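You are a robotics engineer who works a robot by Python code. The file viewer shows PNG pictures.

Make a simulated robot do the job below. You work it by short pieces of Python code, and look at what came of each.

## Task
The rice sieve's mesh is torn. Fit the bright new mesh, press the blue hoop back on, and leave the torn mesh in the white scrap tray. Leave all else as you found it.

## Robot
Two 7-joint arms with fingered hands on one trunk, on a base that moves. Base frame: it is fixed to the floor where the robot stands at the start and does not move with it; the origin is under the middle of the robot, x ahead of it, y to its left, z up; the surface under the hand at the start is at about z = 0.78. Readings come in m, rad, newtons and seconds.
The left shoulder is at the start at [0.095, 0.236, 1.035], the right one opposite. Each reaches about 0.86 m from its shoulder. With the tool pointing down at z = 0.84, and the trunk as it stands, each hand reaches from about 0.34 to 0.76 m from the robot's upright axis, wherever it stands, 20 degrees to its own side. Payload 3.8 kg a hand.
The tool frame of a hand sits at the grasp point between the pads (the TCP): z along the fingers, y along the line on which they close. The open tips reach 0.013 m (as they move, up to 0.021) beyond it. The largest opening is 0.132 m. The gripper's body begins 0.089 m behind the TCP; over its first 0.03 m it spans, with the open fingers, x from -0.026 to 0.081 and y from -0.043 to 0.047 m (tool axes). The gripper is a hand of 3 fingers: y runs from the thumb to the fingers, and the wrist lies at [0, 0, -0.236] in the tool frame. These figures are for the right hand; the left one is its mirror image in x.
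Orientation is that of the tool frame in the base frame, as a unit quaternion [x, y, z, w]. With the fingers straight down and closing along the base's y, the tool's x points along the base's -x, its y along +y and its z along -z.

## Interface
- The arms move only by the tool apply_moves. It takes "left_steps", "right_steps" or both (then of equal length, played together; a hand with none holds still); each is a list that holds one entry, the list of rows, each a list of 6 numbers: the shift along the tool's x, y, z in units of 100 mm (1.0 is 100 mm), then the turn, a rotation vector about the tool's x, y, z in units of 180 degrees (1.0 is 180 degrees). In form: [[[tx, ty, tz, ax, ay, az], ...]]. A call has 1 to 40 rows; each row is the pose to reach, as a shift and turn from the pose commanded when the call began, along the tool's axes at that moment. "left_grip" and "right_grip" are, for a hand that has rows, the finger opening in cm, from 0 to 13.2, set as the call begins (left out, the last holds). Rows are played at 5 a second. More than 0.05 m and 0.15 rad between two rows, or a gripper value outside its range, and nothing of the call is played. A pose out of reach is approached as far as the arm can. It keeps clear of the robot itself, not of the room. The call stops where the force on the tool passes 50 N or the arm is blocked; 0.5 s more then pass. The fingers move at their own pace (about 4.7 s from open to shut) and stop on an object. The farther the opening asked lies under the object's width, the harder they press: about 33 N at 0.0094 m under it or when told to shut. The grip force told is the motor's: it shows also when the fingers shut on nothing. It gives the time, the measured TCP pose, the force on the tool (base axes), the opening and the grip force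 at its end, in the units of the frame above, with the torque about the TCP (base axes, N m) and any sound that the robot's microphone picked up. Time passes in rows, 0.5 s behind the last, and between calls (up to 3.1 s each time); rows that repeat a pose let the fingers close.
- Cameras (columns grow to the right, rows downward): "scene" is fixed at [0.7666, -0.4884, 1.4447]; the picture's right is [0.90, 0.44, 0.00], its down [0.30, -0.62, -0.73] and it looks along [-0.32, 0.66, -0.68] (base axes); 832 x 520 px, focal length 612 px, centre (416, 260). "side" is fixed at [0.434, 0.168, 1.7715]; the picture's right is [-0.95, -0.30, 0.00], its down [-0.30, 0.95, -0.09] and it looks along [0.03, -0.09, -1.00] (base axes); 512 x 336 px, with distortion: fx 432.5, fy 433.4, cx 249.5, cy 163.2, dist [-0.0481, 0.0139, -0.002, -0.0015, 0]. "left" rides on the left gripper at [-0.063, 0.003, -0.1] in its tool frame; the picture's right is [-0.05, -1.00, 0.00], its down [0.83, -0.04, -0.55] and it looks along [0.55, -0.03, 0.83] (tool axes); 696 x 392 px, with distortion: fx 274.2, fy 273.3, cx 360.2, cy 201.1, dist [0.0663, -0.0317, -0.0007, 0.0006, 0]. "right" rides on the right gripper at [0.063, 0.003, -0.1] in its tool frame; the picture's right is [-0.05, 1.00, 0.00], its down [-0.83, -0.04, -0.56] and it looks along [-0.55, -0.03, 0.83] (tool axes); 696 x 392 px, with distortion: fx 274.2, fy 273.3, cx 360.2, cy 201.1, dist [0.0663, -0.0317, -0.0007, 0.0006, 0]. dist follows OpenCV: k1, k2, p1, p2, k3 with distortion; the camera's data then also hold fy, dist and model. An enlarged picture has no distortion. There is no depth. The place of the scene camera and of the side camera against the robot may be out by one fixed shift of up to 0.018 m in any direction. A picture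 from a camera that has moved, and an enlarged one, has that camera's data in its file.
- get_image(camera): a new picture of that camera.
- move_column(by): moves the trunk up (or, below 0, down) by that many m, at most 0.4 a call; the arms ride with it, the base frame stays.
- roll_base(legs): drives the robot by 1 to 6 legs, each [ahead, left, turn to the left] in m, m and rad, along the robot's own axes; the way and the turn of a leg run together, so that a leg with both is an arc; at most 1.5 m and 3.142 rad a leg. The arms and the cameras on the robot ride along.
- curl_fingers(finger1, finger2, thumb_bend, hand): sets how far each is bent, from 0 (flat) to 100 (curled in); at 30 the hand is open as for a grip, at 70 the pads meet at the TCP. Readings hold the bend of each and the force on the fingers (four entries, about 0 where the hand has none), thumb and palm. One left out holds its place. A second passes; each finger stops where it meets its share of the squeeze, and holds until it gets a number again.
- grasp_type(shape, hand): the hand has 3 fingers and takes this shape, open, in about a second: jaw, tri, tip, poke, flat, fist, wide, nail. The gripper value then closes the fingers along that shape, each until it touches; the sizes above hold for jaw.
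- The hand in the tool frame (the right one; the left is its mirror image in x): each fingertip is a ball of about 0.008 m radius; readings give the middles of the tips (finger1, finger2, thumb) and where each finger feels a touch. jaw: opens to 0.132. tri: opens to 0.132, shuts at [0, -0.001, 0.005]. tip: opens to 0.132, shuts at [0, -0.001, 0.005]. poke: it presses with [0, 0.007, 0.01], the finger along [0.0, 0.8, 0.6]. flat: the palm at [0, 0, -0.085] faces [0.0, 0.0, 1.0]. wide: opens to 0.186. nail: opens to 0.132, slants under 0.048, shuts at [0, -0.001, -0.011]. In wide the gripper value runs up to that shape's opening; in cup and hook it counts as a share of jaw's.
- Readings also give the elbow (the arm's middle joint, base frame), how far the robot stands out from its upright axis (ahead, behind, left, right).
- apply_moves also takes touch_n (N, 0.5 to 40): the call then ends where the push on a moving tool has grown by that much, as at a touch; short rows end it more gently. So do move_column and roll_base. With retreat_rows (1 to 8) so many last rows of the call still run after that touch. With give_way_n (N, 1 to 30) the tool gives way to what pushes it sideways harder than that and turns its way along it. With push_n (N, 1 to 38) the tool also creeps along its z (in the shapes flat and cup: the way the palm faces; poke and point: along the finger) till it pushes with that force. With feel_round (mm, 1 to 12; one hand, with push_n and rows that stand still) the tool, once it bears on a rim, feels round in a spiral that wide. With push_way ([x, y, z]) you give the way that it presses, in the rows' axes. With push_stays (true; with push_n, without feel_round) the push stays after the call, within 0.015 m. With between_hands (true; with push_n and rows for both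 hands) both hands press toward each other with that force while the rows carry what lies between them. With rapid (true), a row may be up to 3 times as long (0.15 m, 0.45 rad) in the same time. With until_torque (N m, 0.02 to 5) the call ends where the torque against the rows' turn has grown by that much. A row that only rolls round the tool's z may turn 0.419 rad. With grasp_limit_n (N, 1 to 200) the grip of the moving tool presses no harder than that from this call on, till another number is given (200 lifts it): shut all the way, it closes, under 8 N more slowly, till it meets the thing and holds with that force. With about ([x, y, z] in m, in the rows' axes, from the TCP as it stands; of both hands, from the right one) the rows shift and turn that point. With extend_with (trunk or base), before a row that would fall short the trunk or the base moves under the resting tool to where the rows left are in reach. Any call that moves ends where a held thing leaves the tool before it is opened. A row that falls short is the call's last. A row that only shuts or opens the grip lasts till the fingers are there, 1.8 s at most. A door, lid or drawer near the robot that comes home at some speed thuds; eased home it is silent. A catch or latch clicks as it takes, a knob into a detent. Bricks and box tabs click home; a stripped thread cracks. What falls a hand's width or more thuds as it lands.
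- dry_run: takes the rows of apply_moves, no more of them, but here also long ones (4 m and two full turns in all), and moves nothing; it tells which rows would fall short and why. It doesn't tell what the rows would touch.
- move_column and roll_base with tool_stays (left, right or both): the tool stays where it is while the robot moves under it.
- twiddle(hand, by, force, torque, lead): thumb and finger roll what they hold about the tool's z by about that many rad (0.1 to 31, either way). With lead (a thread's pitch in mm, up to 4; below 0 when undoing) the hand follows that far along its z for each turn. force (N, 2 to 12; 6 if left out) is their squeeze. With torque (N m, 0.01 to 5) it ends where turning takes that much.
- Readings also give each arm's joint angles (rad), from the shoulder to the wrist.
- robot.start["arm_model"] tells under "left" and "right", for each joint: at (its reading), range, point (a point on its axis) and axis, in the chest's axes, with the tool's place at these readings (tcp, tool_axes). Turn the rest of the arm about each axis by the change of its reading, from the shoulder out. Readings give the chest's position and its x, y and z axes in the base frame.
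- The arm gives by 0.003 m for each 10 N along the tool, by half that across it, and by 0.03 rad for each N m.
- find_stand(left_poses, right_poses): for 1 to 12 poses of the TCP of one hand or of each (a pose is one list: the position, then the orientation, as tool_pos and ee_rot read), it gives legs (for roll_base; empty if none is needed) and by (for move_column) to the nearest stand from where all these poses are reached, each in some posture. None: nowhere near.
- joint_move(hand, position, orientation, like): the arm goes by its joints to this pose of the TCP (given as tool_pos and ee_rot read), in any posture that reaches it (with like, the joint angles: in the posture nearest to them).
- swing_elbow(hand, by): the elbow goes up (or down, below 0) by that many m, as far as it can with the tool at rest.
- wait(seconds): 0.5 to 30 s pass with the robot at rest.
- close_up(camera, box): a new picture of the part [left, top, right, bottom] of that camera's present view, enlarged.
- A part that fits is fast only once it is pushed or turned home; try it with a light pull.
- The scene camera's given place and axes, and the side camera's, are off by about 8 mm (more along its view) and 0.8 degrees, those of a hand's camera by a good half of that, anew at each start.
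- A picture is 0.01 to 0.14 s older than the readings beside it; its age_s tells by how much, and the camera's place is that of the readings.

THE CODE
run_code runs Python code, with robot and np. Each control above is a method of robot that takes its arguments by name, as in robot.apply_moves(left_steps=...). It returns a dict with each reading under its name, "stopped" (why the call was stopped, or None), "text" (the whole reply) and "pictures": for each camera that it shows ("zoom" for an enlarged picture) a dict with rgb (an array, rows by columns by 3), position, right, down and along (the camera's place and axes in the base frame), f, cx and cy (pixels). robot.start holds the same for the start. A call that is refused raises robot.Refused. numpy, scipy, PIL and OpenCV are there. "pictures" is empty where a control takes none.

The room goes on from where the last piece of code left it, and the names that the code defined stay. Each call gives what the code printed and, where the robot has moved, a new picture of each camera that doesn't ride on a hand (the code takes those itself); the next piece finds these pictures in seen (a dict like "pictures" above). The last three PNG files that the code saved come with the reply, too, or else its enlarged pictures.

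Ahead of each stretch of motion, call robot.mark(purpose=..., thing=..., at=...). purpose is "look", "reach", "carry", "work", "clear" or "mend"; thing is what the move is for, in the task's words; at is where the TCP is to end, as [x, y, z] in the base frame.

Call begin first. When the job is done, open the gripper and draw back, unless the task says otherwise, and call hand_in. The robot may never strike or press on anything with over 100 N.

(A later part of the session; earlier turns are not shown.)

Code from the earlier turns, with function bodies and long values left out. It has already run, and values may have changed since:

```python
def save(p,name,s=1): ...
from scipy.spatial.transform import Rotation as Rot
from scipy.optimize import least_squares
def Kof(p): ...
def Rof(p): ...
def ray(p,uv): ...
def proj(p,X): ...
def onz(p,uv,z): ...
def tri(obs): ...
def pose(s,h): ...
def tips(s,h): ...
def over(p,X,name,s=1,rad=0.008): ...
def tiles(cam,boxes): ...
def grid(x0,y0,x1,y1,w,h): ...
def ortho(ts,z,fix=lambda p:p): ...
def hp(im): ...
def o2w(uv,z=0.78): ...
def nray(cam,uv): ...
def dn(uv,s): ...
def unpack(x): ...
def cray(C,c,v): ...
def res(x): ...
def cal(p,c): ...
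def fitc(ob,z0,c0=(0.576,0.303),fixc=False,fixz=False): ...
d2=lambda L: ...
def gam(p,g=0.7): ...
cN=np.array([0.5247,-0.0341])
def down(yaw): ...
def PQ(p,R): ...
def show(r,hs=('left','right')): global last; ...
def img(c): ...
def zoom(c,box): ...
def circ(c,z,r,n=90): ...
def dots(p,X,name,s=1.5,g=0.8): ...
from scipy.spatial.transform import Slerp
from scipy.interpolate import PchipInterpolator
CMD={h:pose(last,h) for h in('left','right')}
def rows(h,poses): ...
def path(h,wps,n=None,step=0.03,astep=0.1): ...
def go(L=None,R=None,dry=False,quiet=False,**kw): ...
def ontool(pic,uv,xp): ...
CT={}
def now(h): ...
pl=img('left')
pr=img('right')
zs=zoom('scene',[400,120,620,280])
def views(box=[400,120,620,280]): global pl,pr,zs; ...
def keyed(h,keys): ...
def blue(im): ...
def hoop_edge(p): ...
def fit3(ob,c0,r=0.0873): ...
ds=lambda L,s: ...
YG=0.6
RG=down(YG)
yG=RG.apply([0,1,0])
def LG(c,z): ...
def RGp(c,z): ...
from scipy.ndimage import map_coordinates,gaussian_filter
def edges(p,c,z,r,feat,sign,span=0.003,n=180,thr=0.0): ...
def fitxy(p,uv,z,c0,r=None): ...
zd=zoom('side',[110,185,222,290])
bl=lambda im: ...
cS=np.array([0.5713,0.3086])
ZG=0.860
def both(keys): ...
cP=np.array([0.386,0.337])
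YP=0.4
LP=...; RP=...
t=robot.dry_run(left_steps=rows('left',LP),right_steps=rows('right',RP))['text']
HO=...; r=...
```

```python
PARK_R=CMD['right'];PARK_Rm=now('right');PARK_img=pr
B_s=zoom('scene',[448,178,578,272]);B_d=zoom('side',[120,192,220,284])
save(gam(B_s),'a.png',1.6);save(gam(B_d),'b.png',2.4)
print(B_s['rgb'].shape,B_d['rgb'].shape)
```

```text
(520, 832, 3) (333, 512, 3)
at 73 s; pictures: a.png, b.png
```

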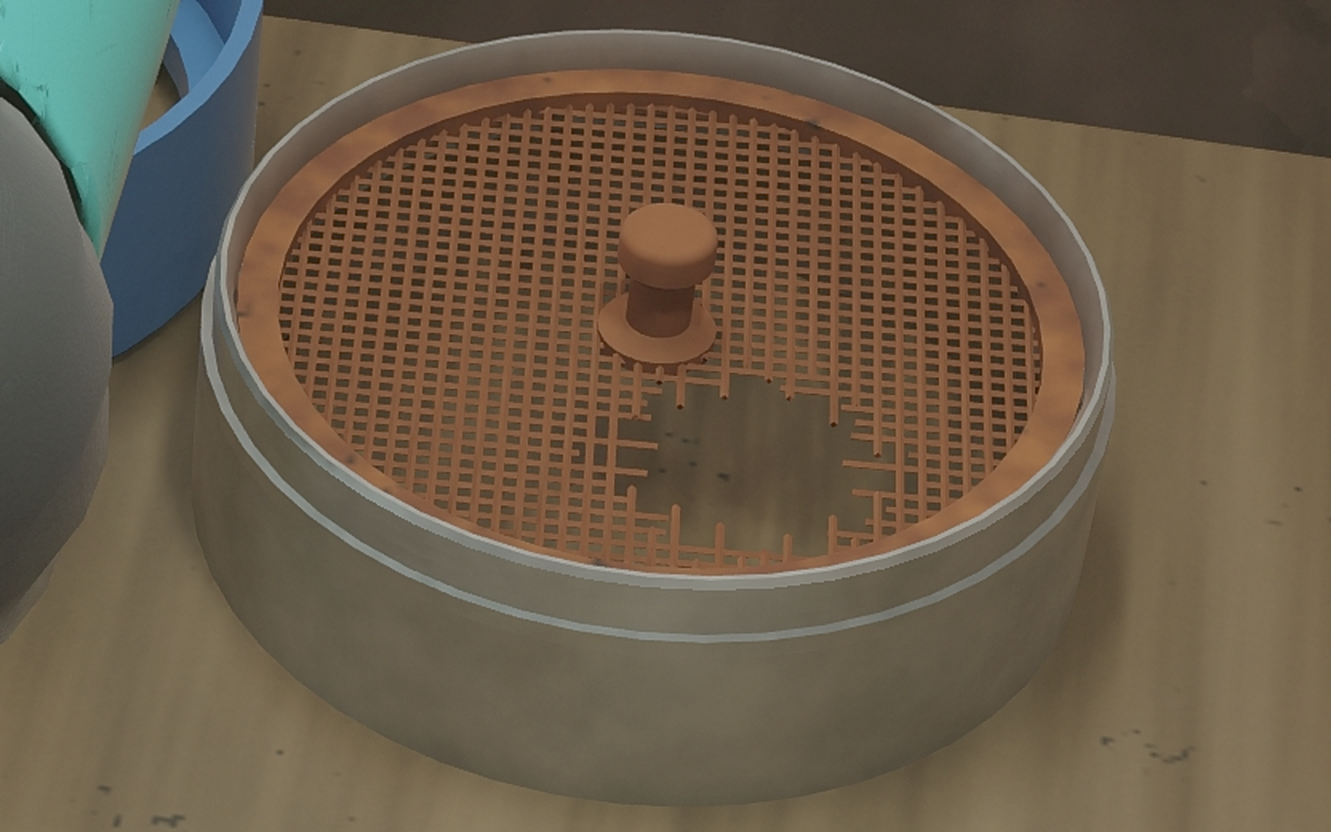

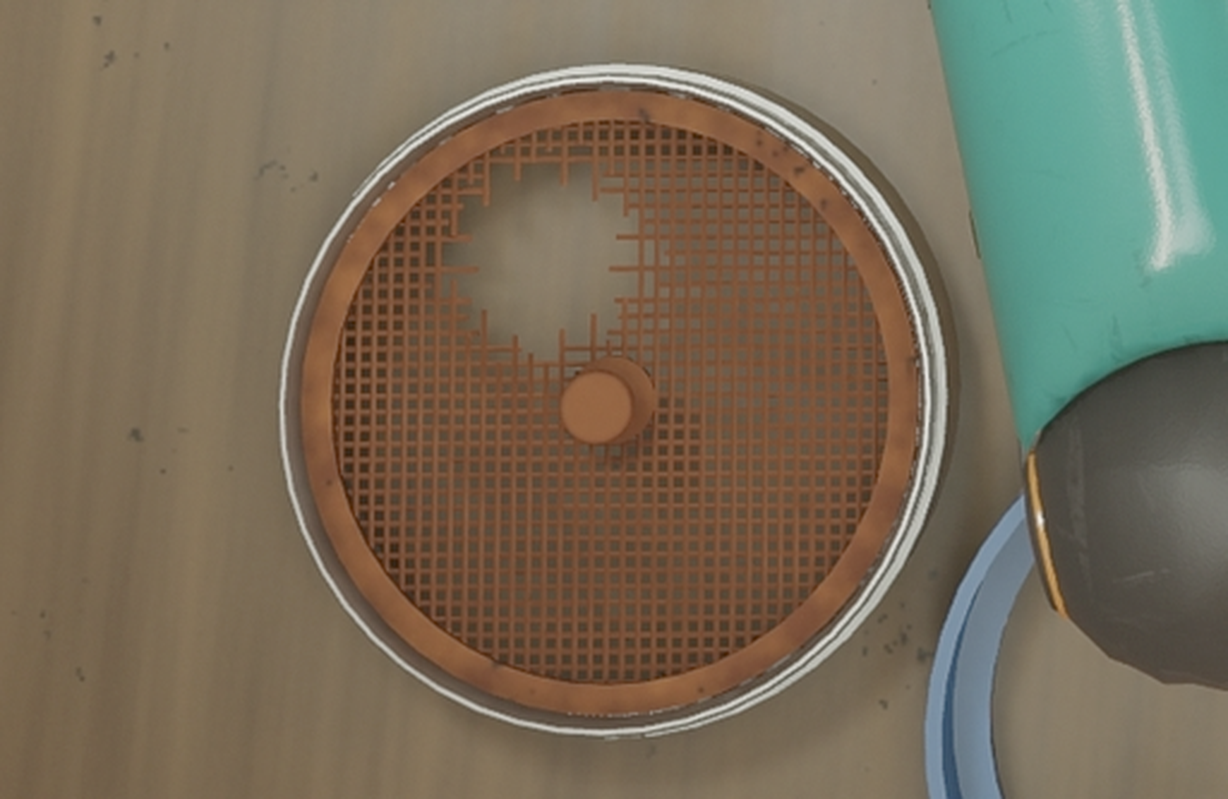

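```python
kn,e=tri([(B_s,dn((668,231),1.6)),(B_d,dn((596,407),2.4))]);print('knob',kn,e)
print('lip',fitc([(B_s,ds([(219,270),(1108,335),(625,31),(705,579)],1.6)),(B_d,ds([(282,410),(931,400),(605,77),(605,730)],2.4))],0.833,cS))
print('mesh inner rim',fitc([(B_s,ds([(278,305),(1043,360),(630,92),(705,568)],1.6)),(B_d,ds([(332,405),(889,400),(610,120),(610,685)],2.4))],0.826,cS))
c2,R2=CMD['right']
ab=np.r_[kn[:2],0.871]-0.002*yG
robot.mark(purpose='reach',thing='torn mesh',at=ab.tolist())
r=go(R=keyed('right',[(1,c2,R2),(5,c2+[0.006,0,0.042],R2),(9,[0.52,0.29,0.884],down(0.53)),(13,ab,RG)]),right_grip=3.0)
views();print(now('right')[0],CMD['right'][0],last['left_contact_force'],last['left_torque'])
```

```text
knob [0.571  0.3084 0.8466] [8.914619661552471e-05, 8.91461966152076e-05]
lip (array([0.571 , 0.3081, 0.8334, 0.0814]), 0.0003)
mesh inner rim (array([0.5712, 0.3087, 0.8262, 0.0707]), 0.0003)
t 77.2 stopped None
right pos [0.5739, 0.3032, 0.8705] rot [-0.296, 0.955, 0.0, -0.002] F [-0.8, -0.4, 0.4] T [0.04, 0.02, -0.02] w 0.0304 gf 0.0 [0.0, 0.0, 0.0, 0.0, 0.0, 0.0]
   tips [[0.0118, 0.0231, 0.005], [-0.0122, 0.0229, 0.005], [0.0002, -0.0235, 0.0034]] q [2.142, 0.443, -1.189, 1.258, 1.592, -1.712, -0.641] elb [0.5327, 0.0116, 1.0659]
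left_touch: [[-0.0111, 0.0011, 0.0035], [0.011, 0.0006, 0.0043], [0.0001, -0.0009, 0.0027]]
right joints allow a turn about the tool's z of: [3.665, -2.269]
robot x, y, heading: [0.08, 0.102, 0.242]
chest position: [0.128, 0.1135, 1.036]
[0.5726 0.3045 0.8712] [0.5722 0.3067 0.871 ] [-0.3, 0.6, -1.2] [0.07, -0.01, 0.04]
at 77 s; pictures: scene, side, a.png, c.png, b.png
```

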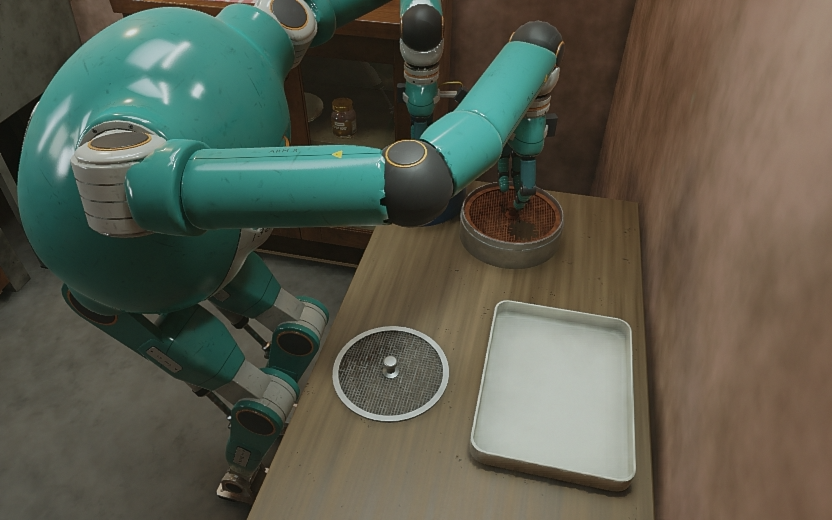

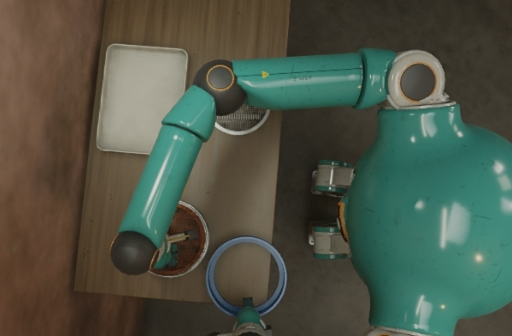

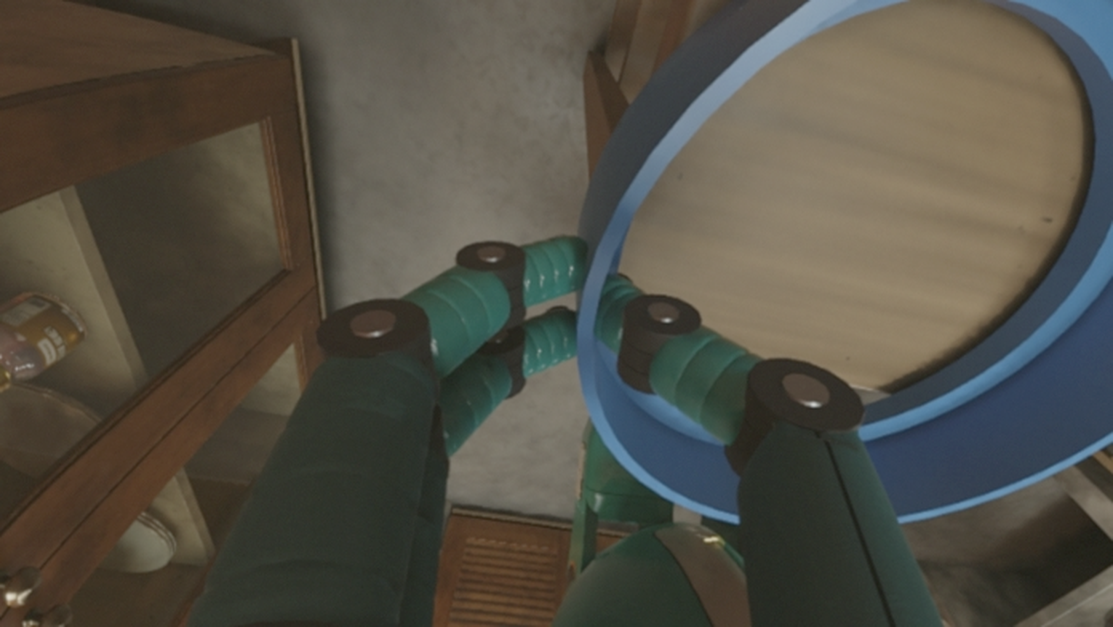

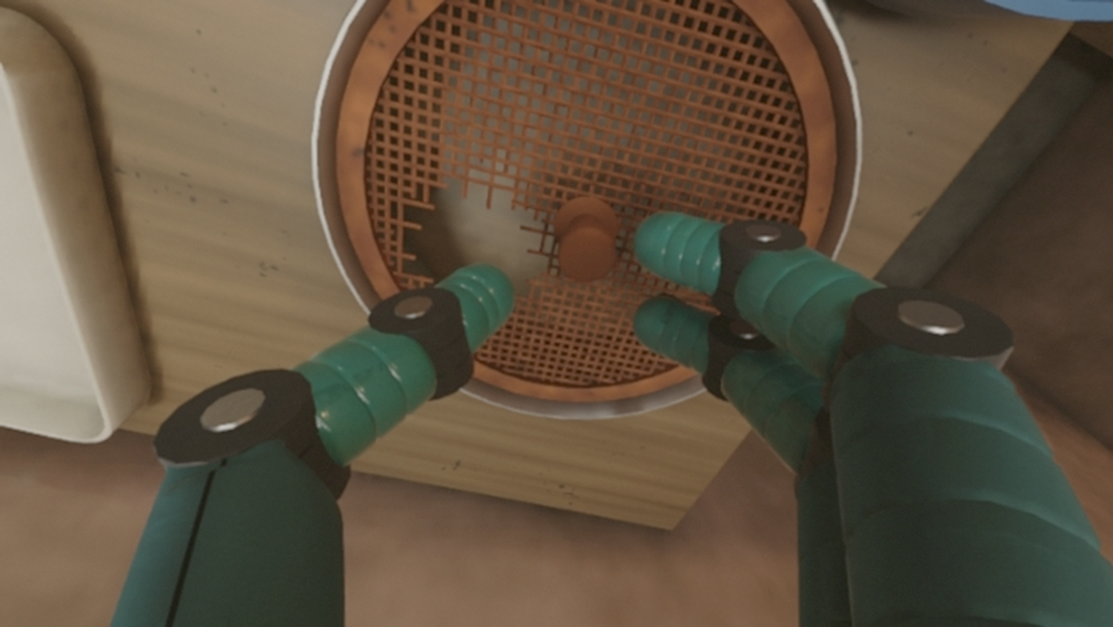

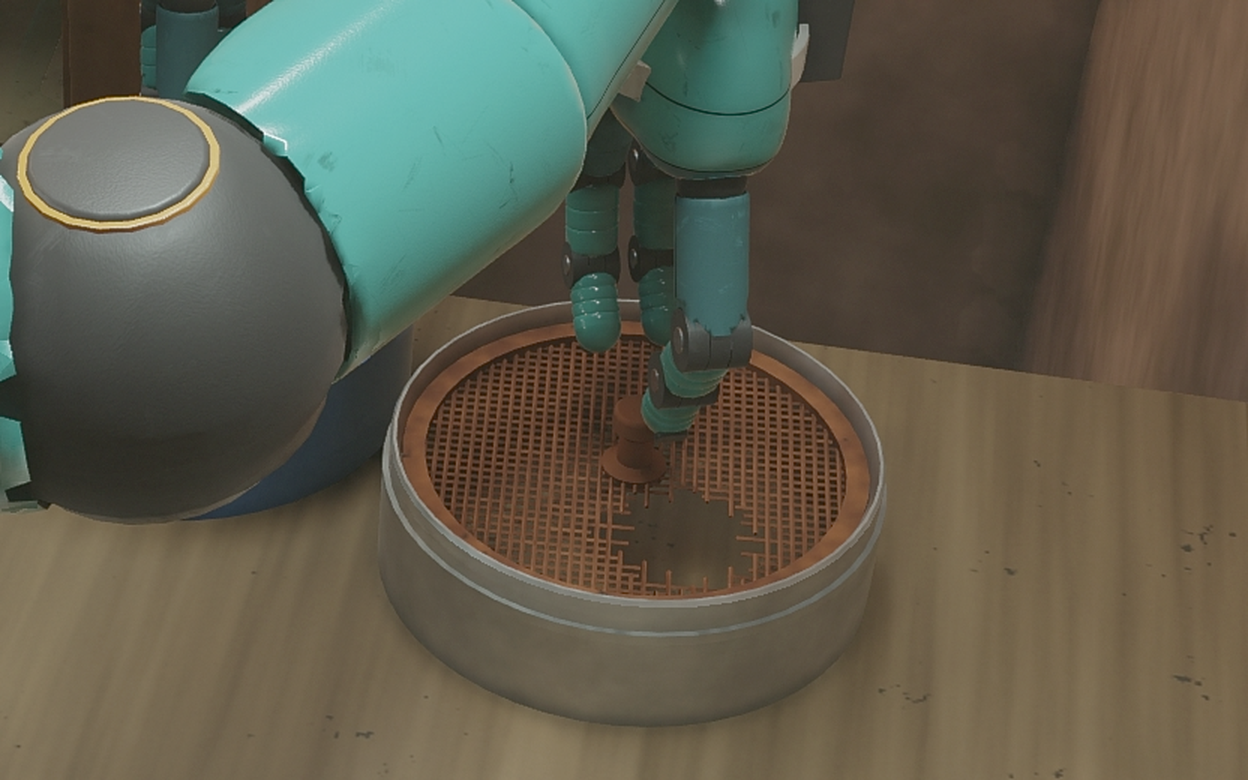

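```python
def meas(h):
    a,Ra=now(h);b,Rb=pose(last,h);return (a+b)/2,Slerp([0,1],Rot.concatenate([Ra,Rb]))(0.5)
def intool(h,X): p,R=now(h);return R.inv().apply(np.array(X)-p)
kc=onz(pr,dn((587,255),1.6),0.8466)[0];print(kc,intool('right',kc))
CMD['right']=meas('right')
gk=np.r_[kn[:2],0.8448]-0.003*yG
robot.mark(purpose='reach',thing='torn mesh',at=gk.tolist())
r=go(R=path('right',[(gk,RG)],n=4),grasp_limit_n=8,quiet=True)
r=go(R=[CMD['right']]*2,right_grip=0,grasp_limit_n=8)
K_img=img('right');K_pose=meas('right')
if r['right_finger_force']>4:
    robot.mark(purpose='carry',thing='torn mesh',at=(gk+[0,0,0.025]).tolist())
    r=go(R=path('right',[(gk+[0,0,0.025],RG)],n=5))
views()
```

```text
[0.5701 0.3078 0.8466] [0.0002 0.0041 0.0246]
t 80.7 stopped None
right pos [0.5728, 0.309, 0.8454] rot [-0.296, 0.955, 0.001, 0.002] F [-1.0, 0.1, 0.5] T [-0.03, -0.02, -0.01] w 0.0093 gf 5.8 [3.2, 1.7, 0.1, 0.0, 4.4, 0.0]
   tips [[0.0127, 0.0131, 0.0046], [-0.0121, 0.0076, 0.0047], [0.0002, -0.015, 0.0042]] q [2.114, 0.435, -1.232, 1.269, 1.573, -1.656, -0.634] elb [0.5359, 0.012, 1.0552]
left_mean force: [0.22, -0.06, -1.47]
left_touch: [[-0.011, 0.0004, 0.0039], [0.0111, 0.0005, 0.0039], [0.0001, -0.0014, 0.0037]]
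right_mean force: [0.06, 0.12, 0.1]
right_touch: [[0.0082, 0.0087, 0.0046], [-0.0064, 0.0054, 0.0046], [0.0014, -0.008, 0.0043]]
right joints allow a turn about the tool's z of: [3.665, -2.269]
robot x, y, heading: [0.08, 0.102, 0.242]
chest position: [0.127, 0.114, 1.0357]
t 82.2 stopped None
right pos [0.5717, 0.3055, 0.8708] rot [-0.296, 0.955, 0.001, 0.002] F [0.6, -0.2, -0.8] T [0.04, 0.01, -0.01] w 0.0084 gf 8.0 [5.1, 2.8, 0.0, 0.1, 6.7, 0.0]
   tips [[0.0127, 0.0131, 0.0046], [-0.0124, 0.0068, 0.0051], [0.0001, -0.014, 0.004]] q [2.147, 0.44, -1.206, 1.26, 1.595, -1.695, -0.635] elb [0.5307, 0.0139, 1.0682]
left_touch: [[-0.0113, 0.0012, 0.0043], [0.0112, 0.0001, 0.0042], [-0.0007, -0.0009, 0.0037]]
right_touch: [[0.0077, 0.0083, 0.0045], [-0.0054, 0.0039, 0.0049], [0.0009, -0.0071, 0.0032]]
right joints allow a turn about the tool's z of: [3.665, -2.269]
robot x, y, heading: [0.08, 0.102, 0.242]
chest position: [0.1271, 0.1141, 1.0357]
at 82 s; pictures: scene, side, a.png, c.png, b.png
```

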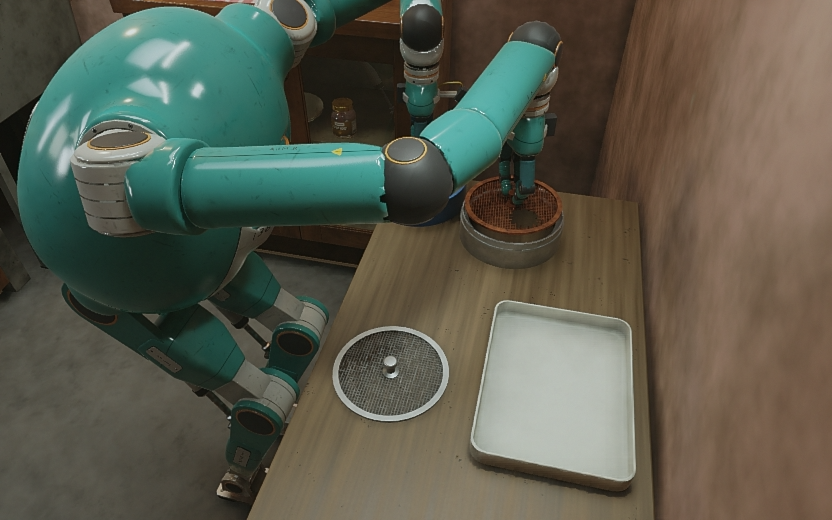

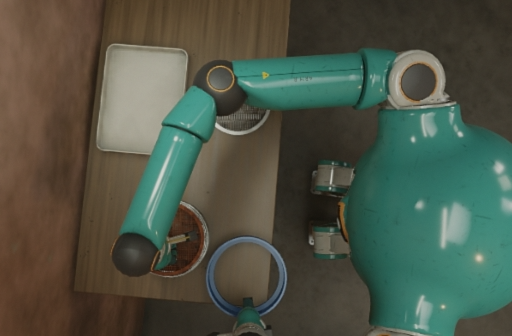

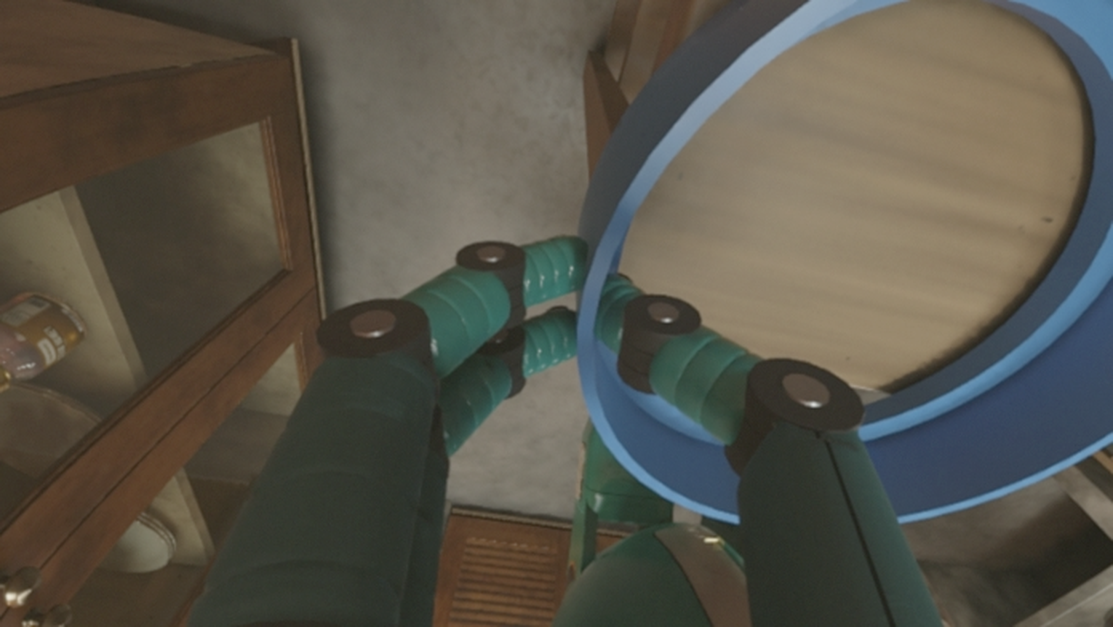

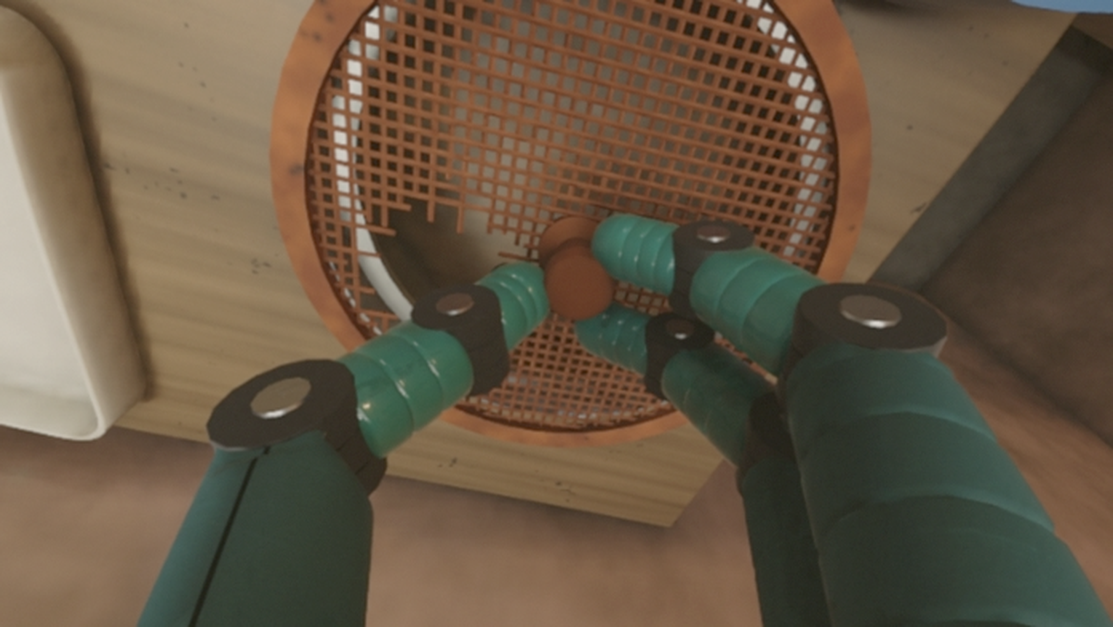

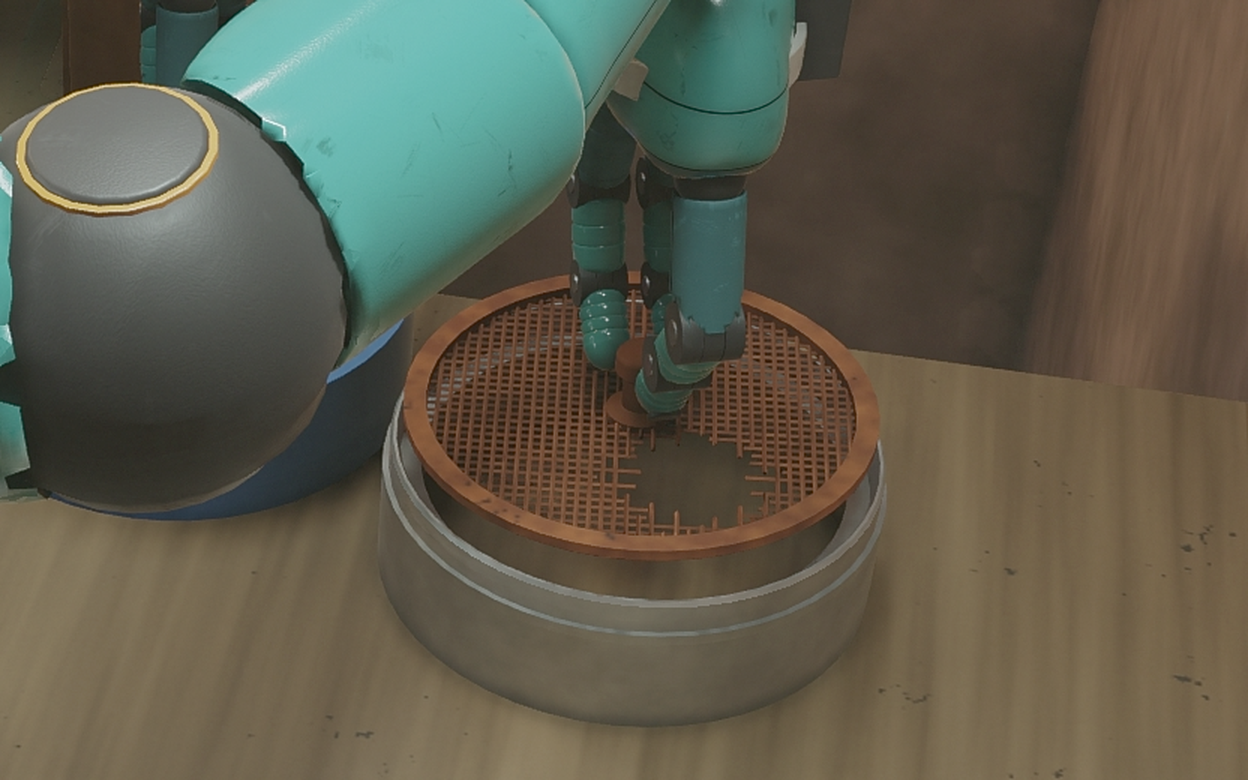

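```python
cT=np.array([0.7322,0.0325]);RTr=down(0.4)
RP=keyed('right',[(3,[0.595,0.268,0.882],down(0.57)),(9,[0.705,0.078,0.878],down(0.43)),(12,np.r_[cT+[-0.001,0.002],0.856],RTr),(16,np.r_[cT,0.815],RTr)])
t=robot.dry_run(right_steps=rows('right',RP))['text'];print(t)
if t.startswith('every row'):
    robot.mark(purpose='carry',thing='torn mesh',at=[*cT.tolist(),0.808])
    r=go(R=RP)
    if not r['stopped'] and r['right_contact_force'][2]<1.5:
        r=go(R=[(np.r_[cT,0.815-0.002*i],RTr) for i in range(1,7)],touch_n=2)
views([450,270,690,500])
```

```text
every row is in reach
right fingertips at the last pose, as now bent (base frame): [[0.717, 0.041, 0.811], [0.741, 0.045, 0.811], [0.738, 0.021, 0.812]]
t 85.7 stopped None
right pos [0.732, 0.0352, 0.816] rot [-0.201, 0.98, -0.001, 0.003] F [-0.4, -0.4, -1.3] T [0.02, 0.0, -0.03] w 0.0077 gf 8.2 [5.8, 2.1, 0.0, 0.0, 6.6, 0.0]
   tips [[0.0127, 0.0131, 0.0046], [-0.0124, 0.008, 0.005], [0.0001, -0.014, 0.004]] q [1.88, 1.049, -1.185, 1.358, 1.566, -1.609, -0.997] elb [0.5385, -0.1971, 1.0423]
left_touch: [[-0.0114, 0.0007, 0.004], [0.011, 0.0012, 0.0029], [0.0, -0.0013, 0.0042]]
right_touch: [[0.0076, 0.0075, 0.0058], [-0.0064, 0.0049, 0.0049], [0.0007, -0.0074, 0.0041]]
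right joints allow a turn about the tool's z of: [4.014, -1.92]
robot x, y, heading: [0.08, 0.102, 0.242]
chest position: [0.1277, 0.1143, 1.0359]
t 87.3 stopped stopped in row 6 (right hand): the force on the tool changed by as much as was asked; the commanded pose now lies on the row's line, as far along as the tool got
right pos [0.7323, 0.0343, 0.8094] rot [-0.2, 0.98, 0.0, 0.002] F [0.3, 0.2, -0.8] T [0.01, 0.03, 0.0] w 0.0077 gf 8.3 [6.6, 2.3, 0.1, 0.1, 7.1, 0.1]
   tips [[0.013, 0.0118, 0.0045], [-0.0124, 0.008, 0.005], [0.0001, -0.014, 0.004]] q [1.868, 1.045, -1.183, 1.356, 1.559, -1.599, -0.997] elb [0.5423, -0.1976, 1.0368]
left_touch: [[-0.0111, 0.0007, 0.0044], [0.0112, 0.0002, 0.0041], [-0.0001, -0.0006, 0.0028]]
right_touch: [[0.0072, 0.0077, 0.0048], [-0.0068, 0.0048, 0.0058], [0.001, -0.0082, 0.003]]
right joints allow a turn about the tool's z of: [4.014, -1.92]
robot x, y, heading: [0.08, 0.102, 0.242]
chest position: [0.1275, 0.1143, 1.0359]
stopped in row 6 (right hand): the force on the tool changed by as much as was asked; the commanded pose now lies on the row's line, as far along as the tool got
at 87 s; pictures: scene, side, a.png, c.png, b.png
```

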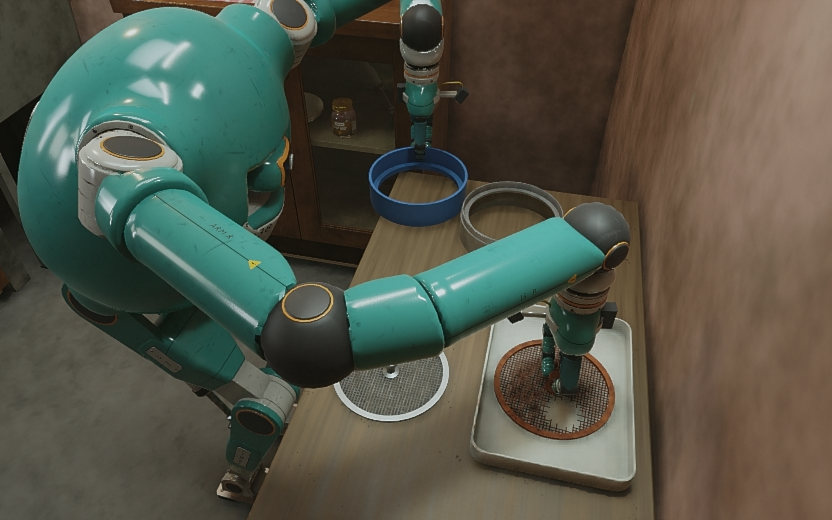

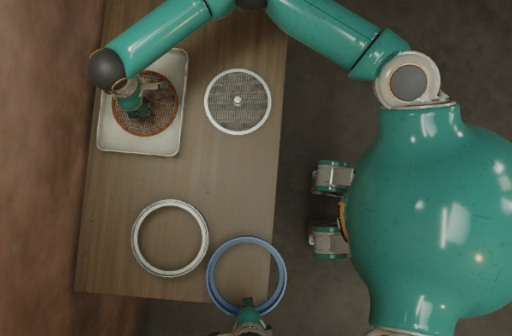

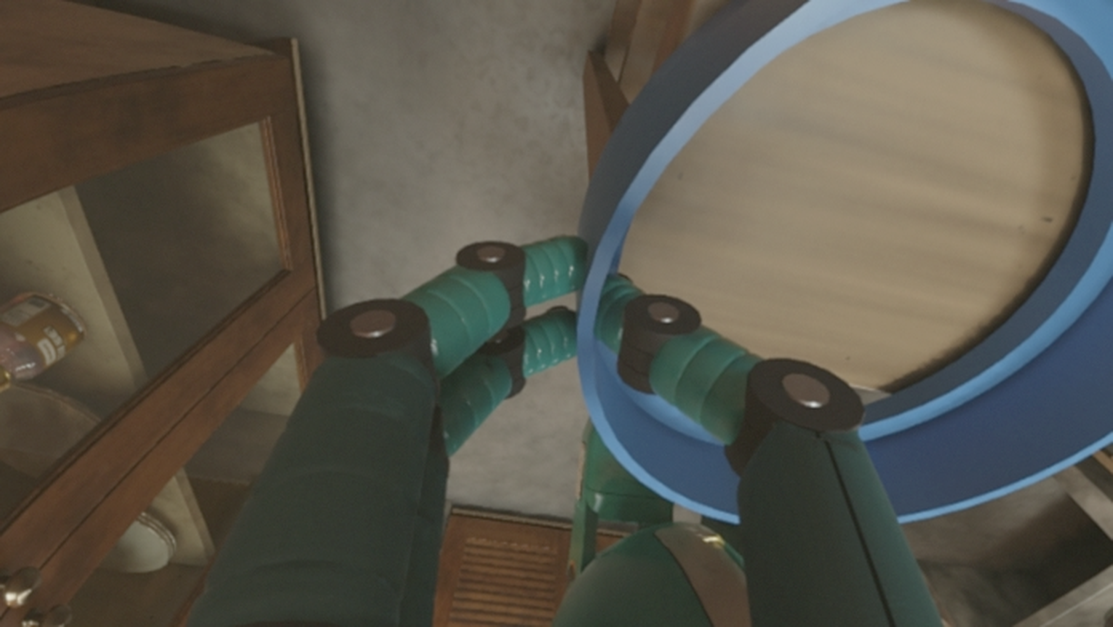

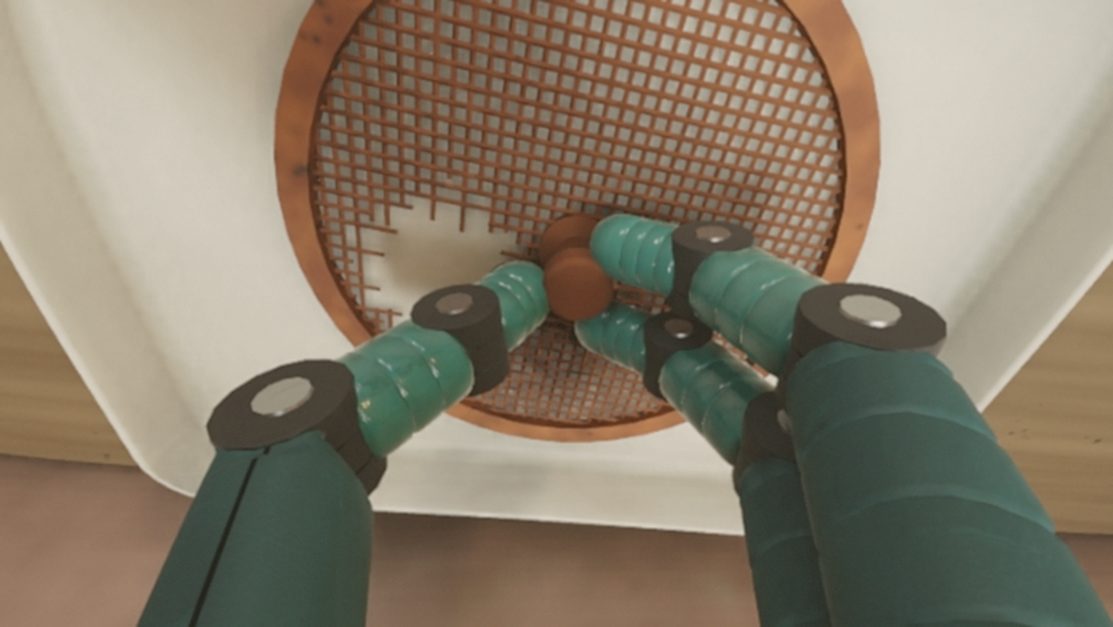

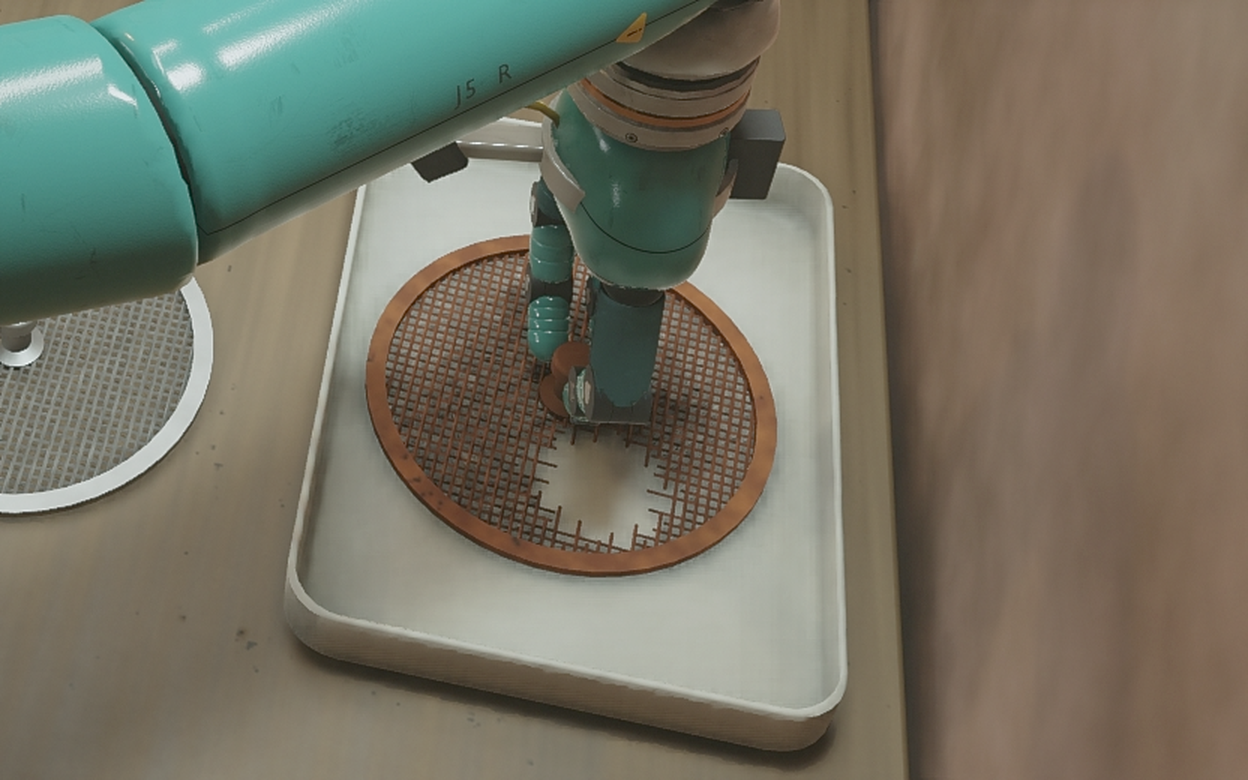

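```python
CMD['right']=meas('right');c2,R2=CMD['right'];yT=RTr.apply([0,1,0])
ab=np.r_[cN,0.831]-0.002*yT
robot.mark(purpose='reach',thing='new mesh',at=ab.tolist())
r=go(R=keyed('right',[(2,c2+[0,0,0.001],R2),(6,c2+[-0.008,-0.002,0.036],RTr),(10,[0.61,-0.006,0.852],RTr),(13,ab+[0.006,0.002,0.009],RTr),(15,ab,RTr)]),right_grip=3.0)
views([300,270,560,440]);print(now('right')[0],CMD['right'][0])
```

```text
t 91.6 stopped None
right pos [0.5279, -0.0363, 0.8306] rot [-0.199, 0.98, 0.004, 0.001] F [0.6, 0.2, -0.3] T [-0.02, -0.01, 0.01] w 0.0277 gf 0.1 [0.1, 0.0, 0.0, 0.0, 0.1, 0.1]
   tips [[0.0116, 0.0227, 0.005], [-0.0122, 0.0231, 0.0061], [-0.0001, -0.0239, 0.0054]] q [1.731, 1.543, -1.068, 2.307, 1.7, -1.522, -0.532] elb [0.4613, -0.3278, 1.0745]
left_touch: [[-0.0105, 0.0011, 0.0039], [0.0107, 0.0011, 0.0045], [0.0002, -0.0012, 0.0035]]
right joints allow a turn about the tool's z of: [3.491, -2.443]
robot x, y, heading: [0.08, 0.102, 0.242]
chest position: [0.1283, 0.1132, 1.0352]
[ 0.5273 -0.035   0.8311] [ 0.5255 -0.0359  0.831 ]
at 92 s; pictures: scene, side, a.png, c.png, b.png
```

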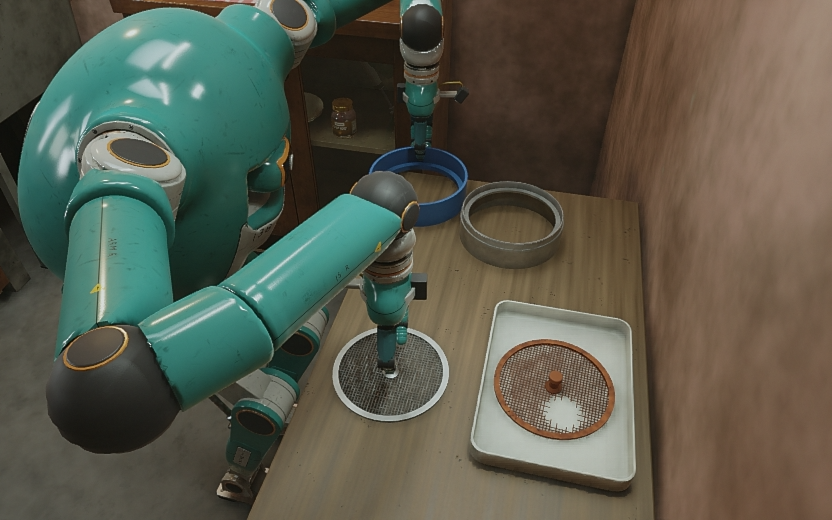

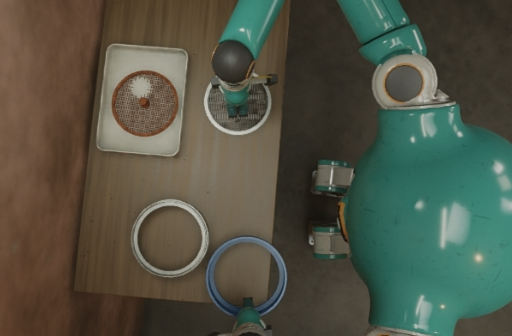

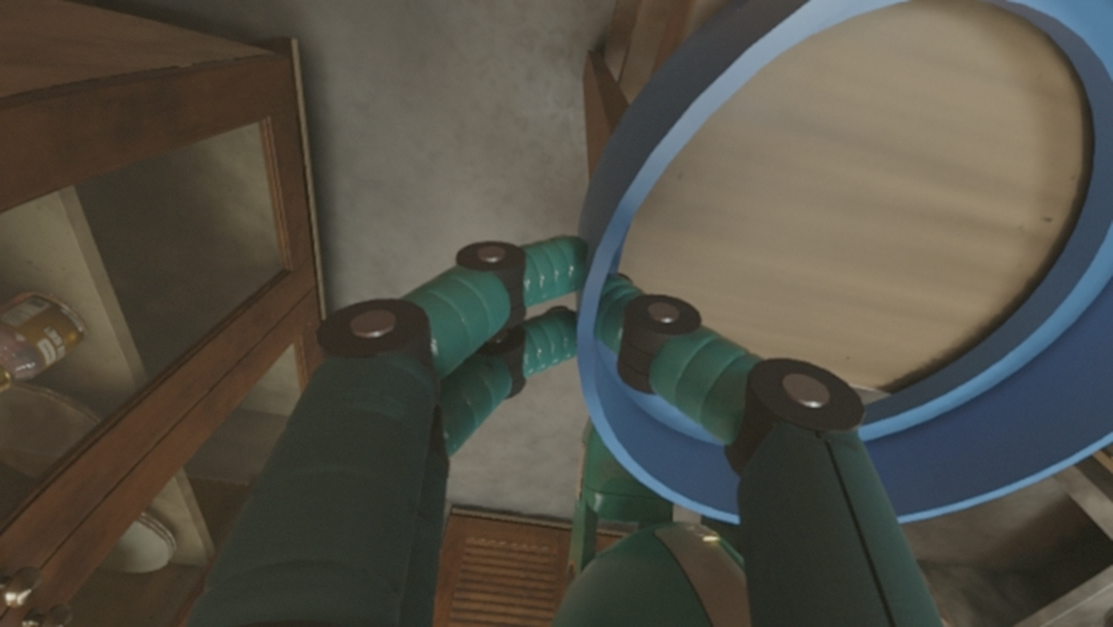

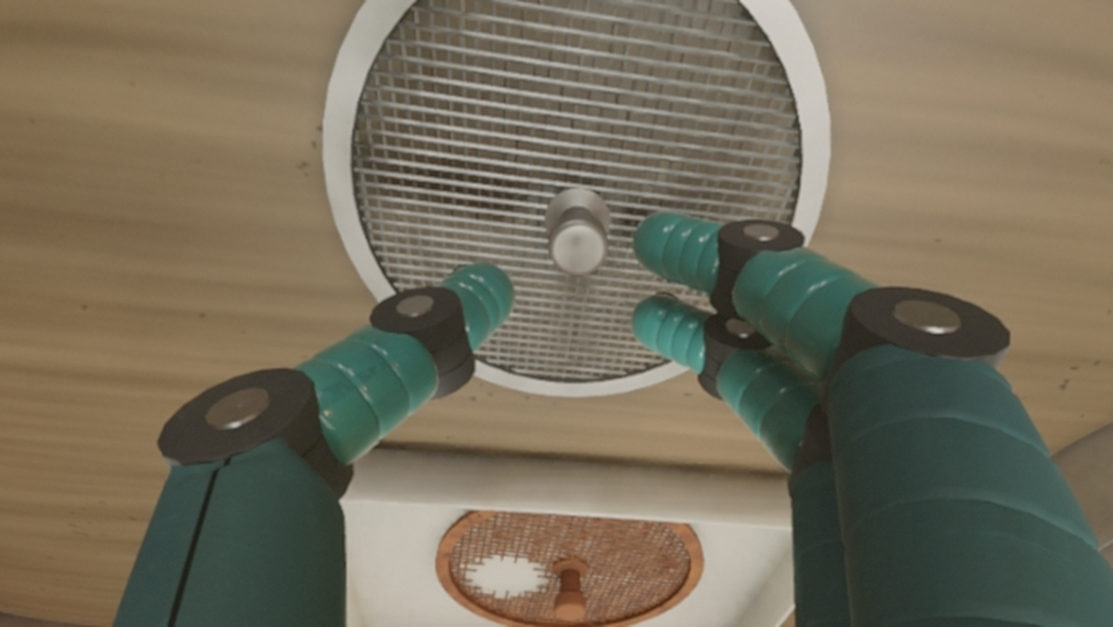

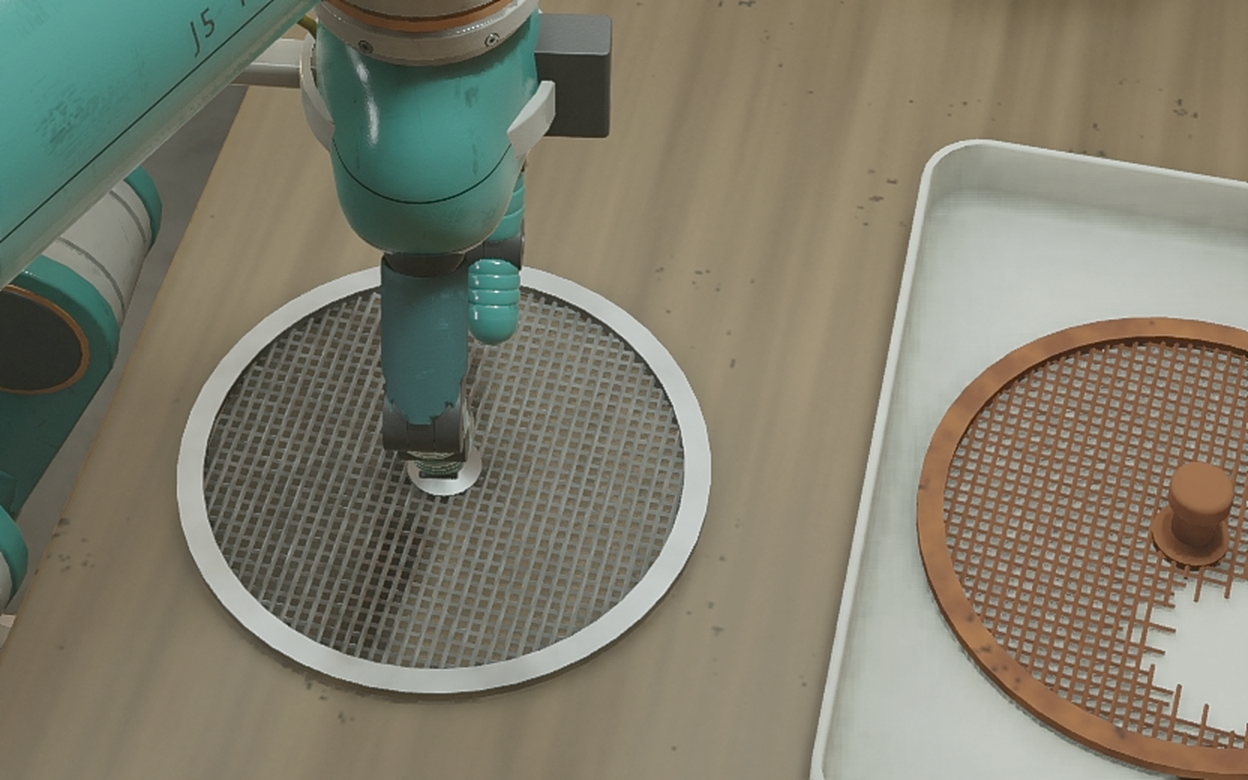

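```python
kc=onz(pr,dn((578,248),1.6),0.8067)[0];print(kc,intool('right',kc))
E_s=zoom('scene',[448,178,578,272]);E_d=zoom('side',[120,192,220,284])
CMD['right']=meas('right')
gk=np.r_[(kc[:2]+cN)/2,0.8050]-0.0025*yT+0.0005*RTr.apply([1,0,0])
robot.mark(purpose='reach',thing='new mesh',at=gk.tolist())
r=go(R=path('right',[(gk,RTr)],n=4),quiet=True)
r=go(R=[CMD['right']]*2,right_grip=0,grasp_limit_n=8)
N_img=img('right')
cB=np.array([0.5710,0.3082])
if r['right_finger_force']>4:
    ab=np.r_[cB,0.864]-0.002*yG
    robot.mark(purpose='carry',thing='new mesh',at=[*cB.tolist(),0.845])
    r=go(R=keyed('right',[(2,gk+[0,0,0.010],RTr),(6,gk+[0.006,0.045,0.062],down(0.43)),(10,[0.553,0.175,0.884],down(0.52)),(14,ab+[-0.002,-0.015,0.016],RG),(17,ab,RG)]))
views()
```

```text
[ 0.5243 -0.0345  0.8067] [0.0026 0.0016 0.0244]
t 94.8 stopped None
right pos [0.5232, -0.0378, 0.8047] rot [-0.201, 0.98, -0.002, -0.003] F [0.7, -0.4, -0.9] T [-0.02, -0.03, 0.03] w 0.0071 gf 6.6 [2.3, 4.5, 0.1, 0.1, 5.1, 0.1]
   tips [[0.0124, 0.0085, 0.0046], [-0.0121, 0.0143, 0.006], [0.0003, -0.0141, 0.0033]] q [1.677, 1.525, -1.096, 2.321, 1.632, -1.491, -0.517] elb [0.4593, -0.3294, 1.0668]
left_mean force: [0.05, 0.06, -1.0]
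left_touch: [[-0.0112, 0.0016, 0.0038], [0.0111, 0.0014, 0.0044], [-0.0001, -0.0017, 0.0026]]
right_mean force: [0.04, 0.0, 0.32]
right_touch: [[0.006, 0.0054, 0.0052], [-0.0074, 0.0097, 0.0058], [-0.0015, -0.0071, 0.0038]]
right joints allow a turn about the tool's z of: [3.491, -2.443]
robot x, y, heading: [0.08, 0.102, 0.242]
chest position: [0.1284, 0.1132, 1.0352]
Traceback (most recent call last):
  File "code41", line 14, in <module>
    r=go(R=keyed('right',[(2,gk+[0,0,0.010],RTr),(6,gk+[0.006,0.045,0.062],down(0.43)),(10,[0.553,0.175,0.884],down(0.52)),(14,ab+[-0.002,-0.015,0.016],RG),(17,ab,RG)]))
  File "code11", line 28, in go
    r=robot.apply_moves(**a,**kw)
Refused: row 9 steps farther than a row can; nothing moved
at 95 s; pictures: scene, side, 228_zoom.png, 229_zoom.png
```

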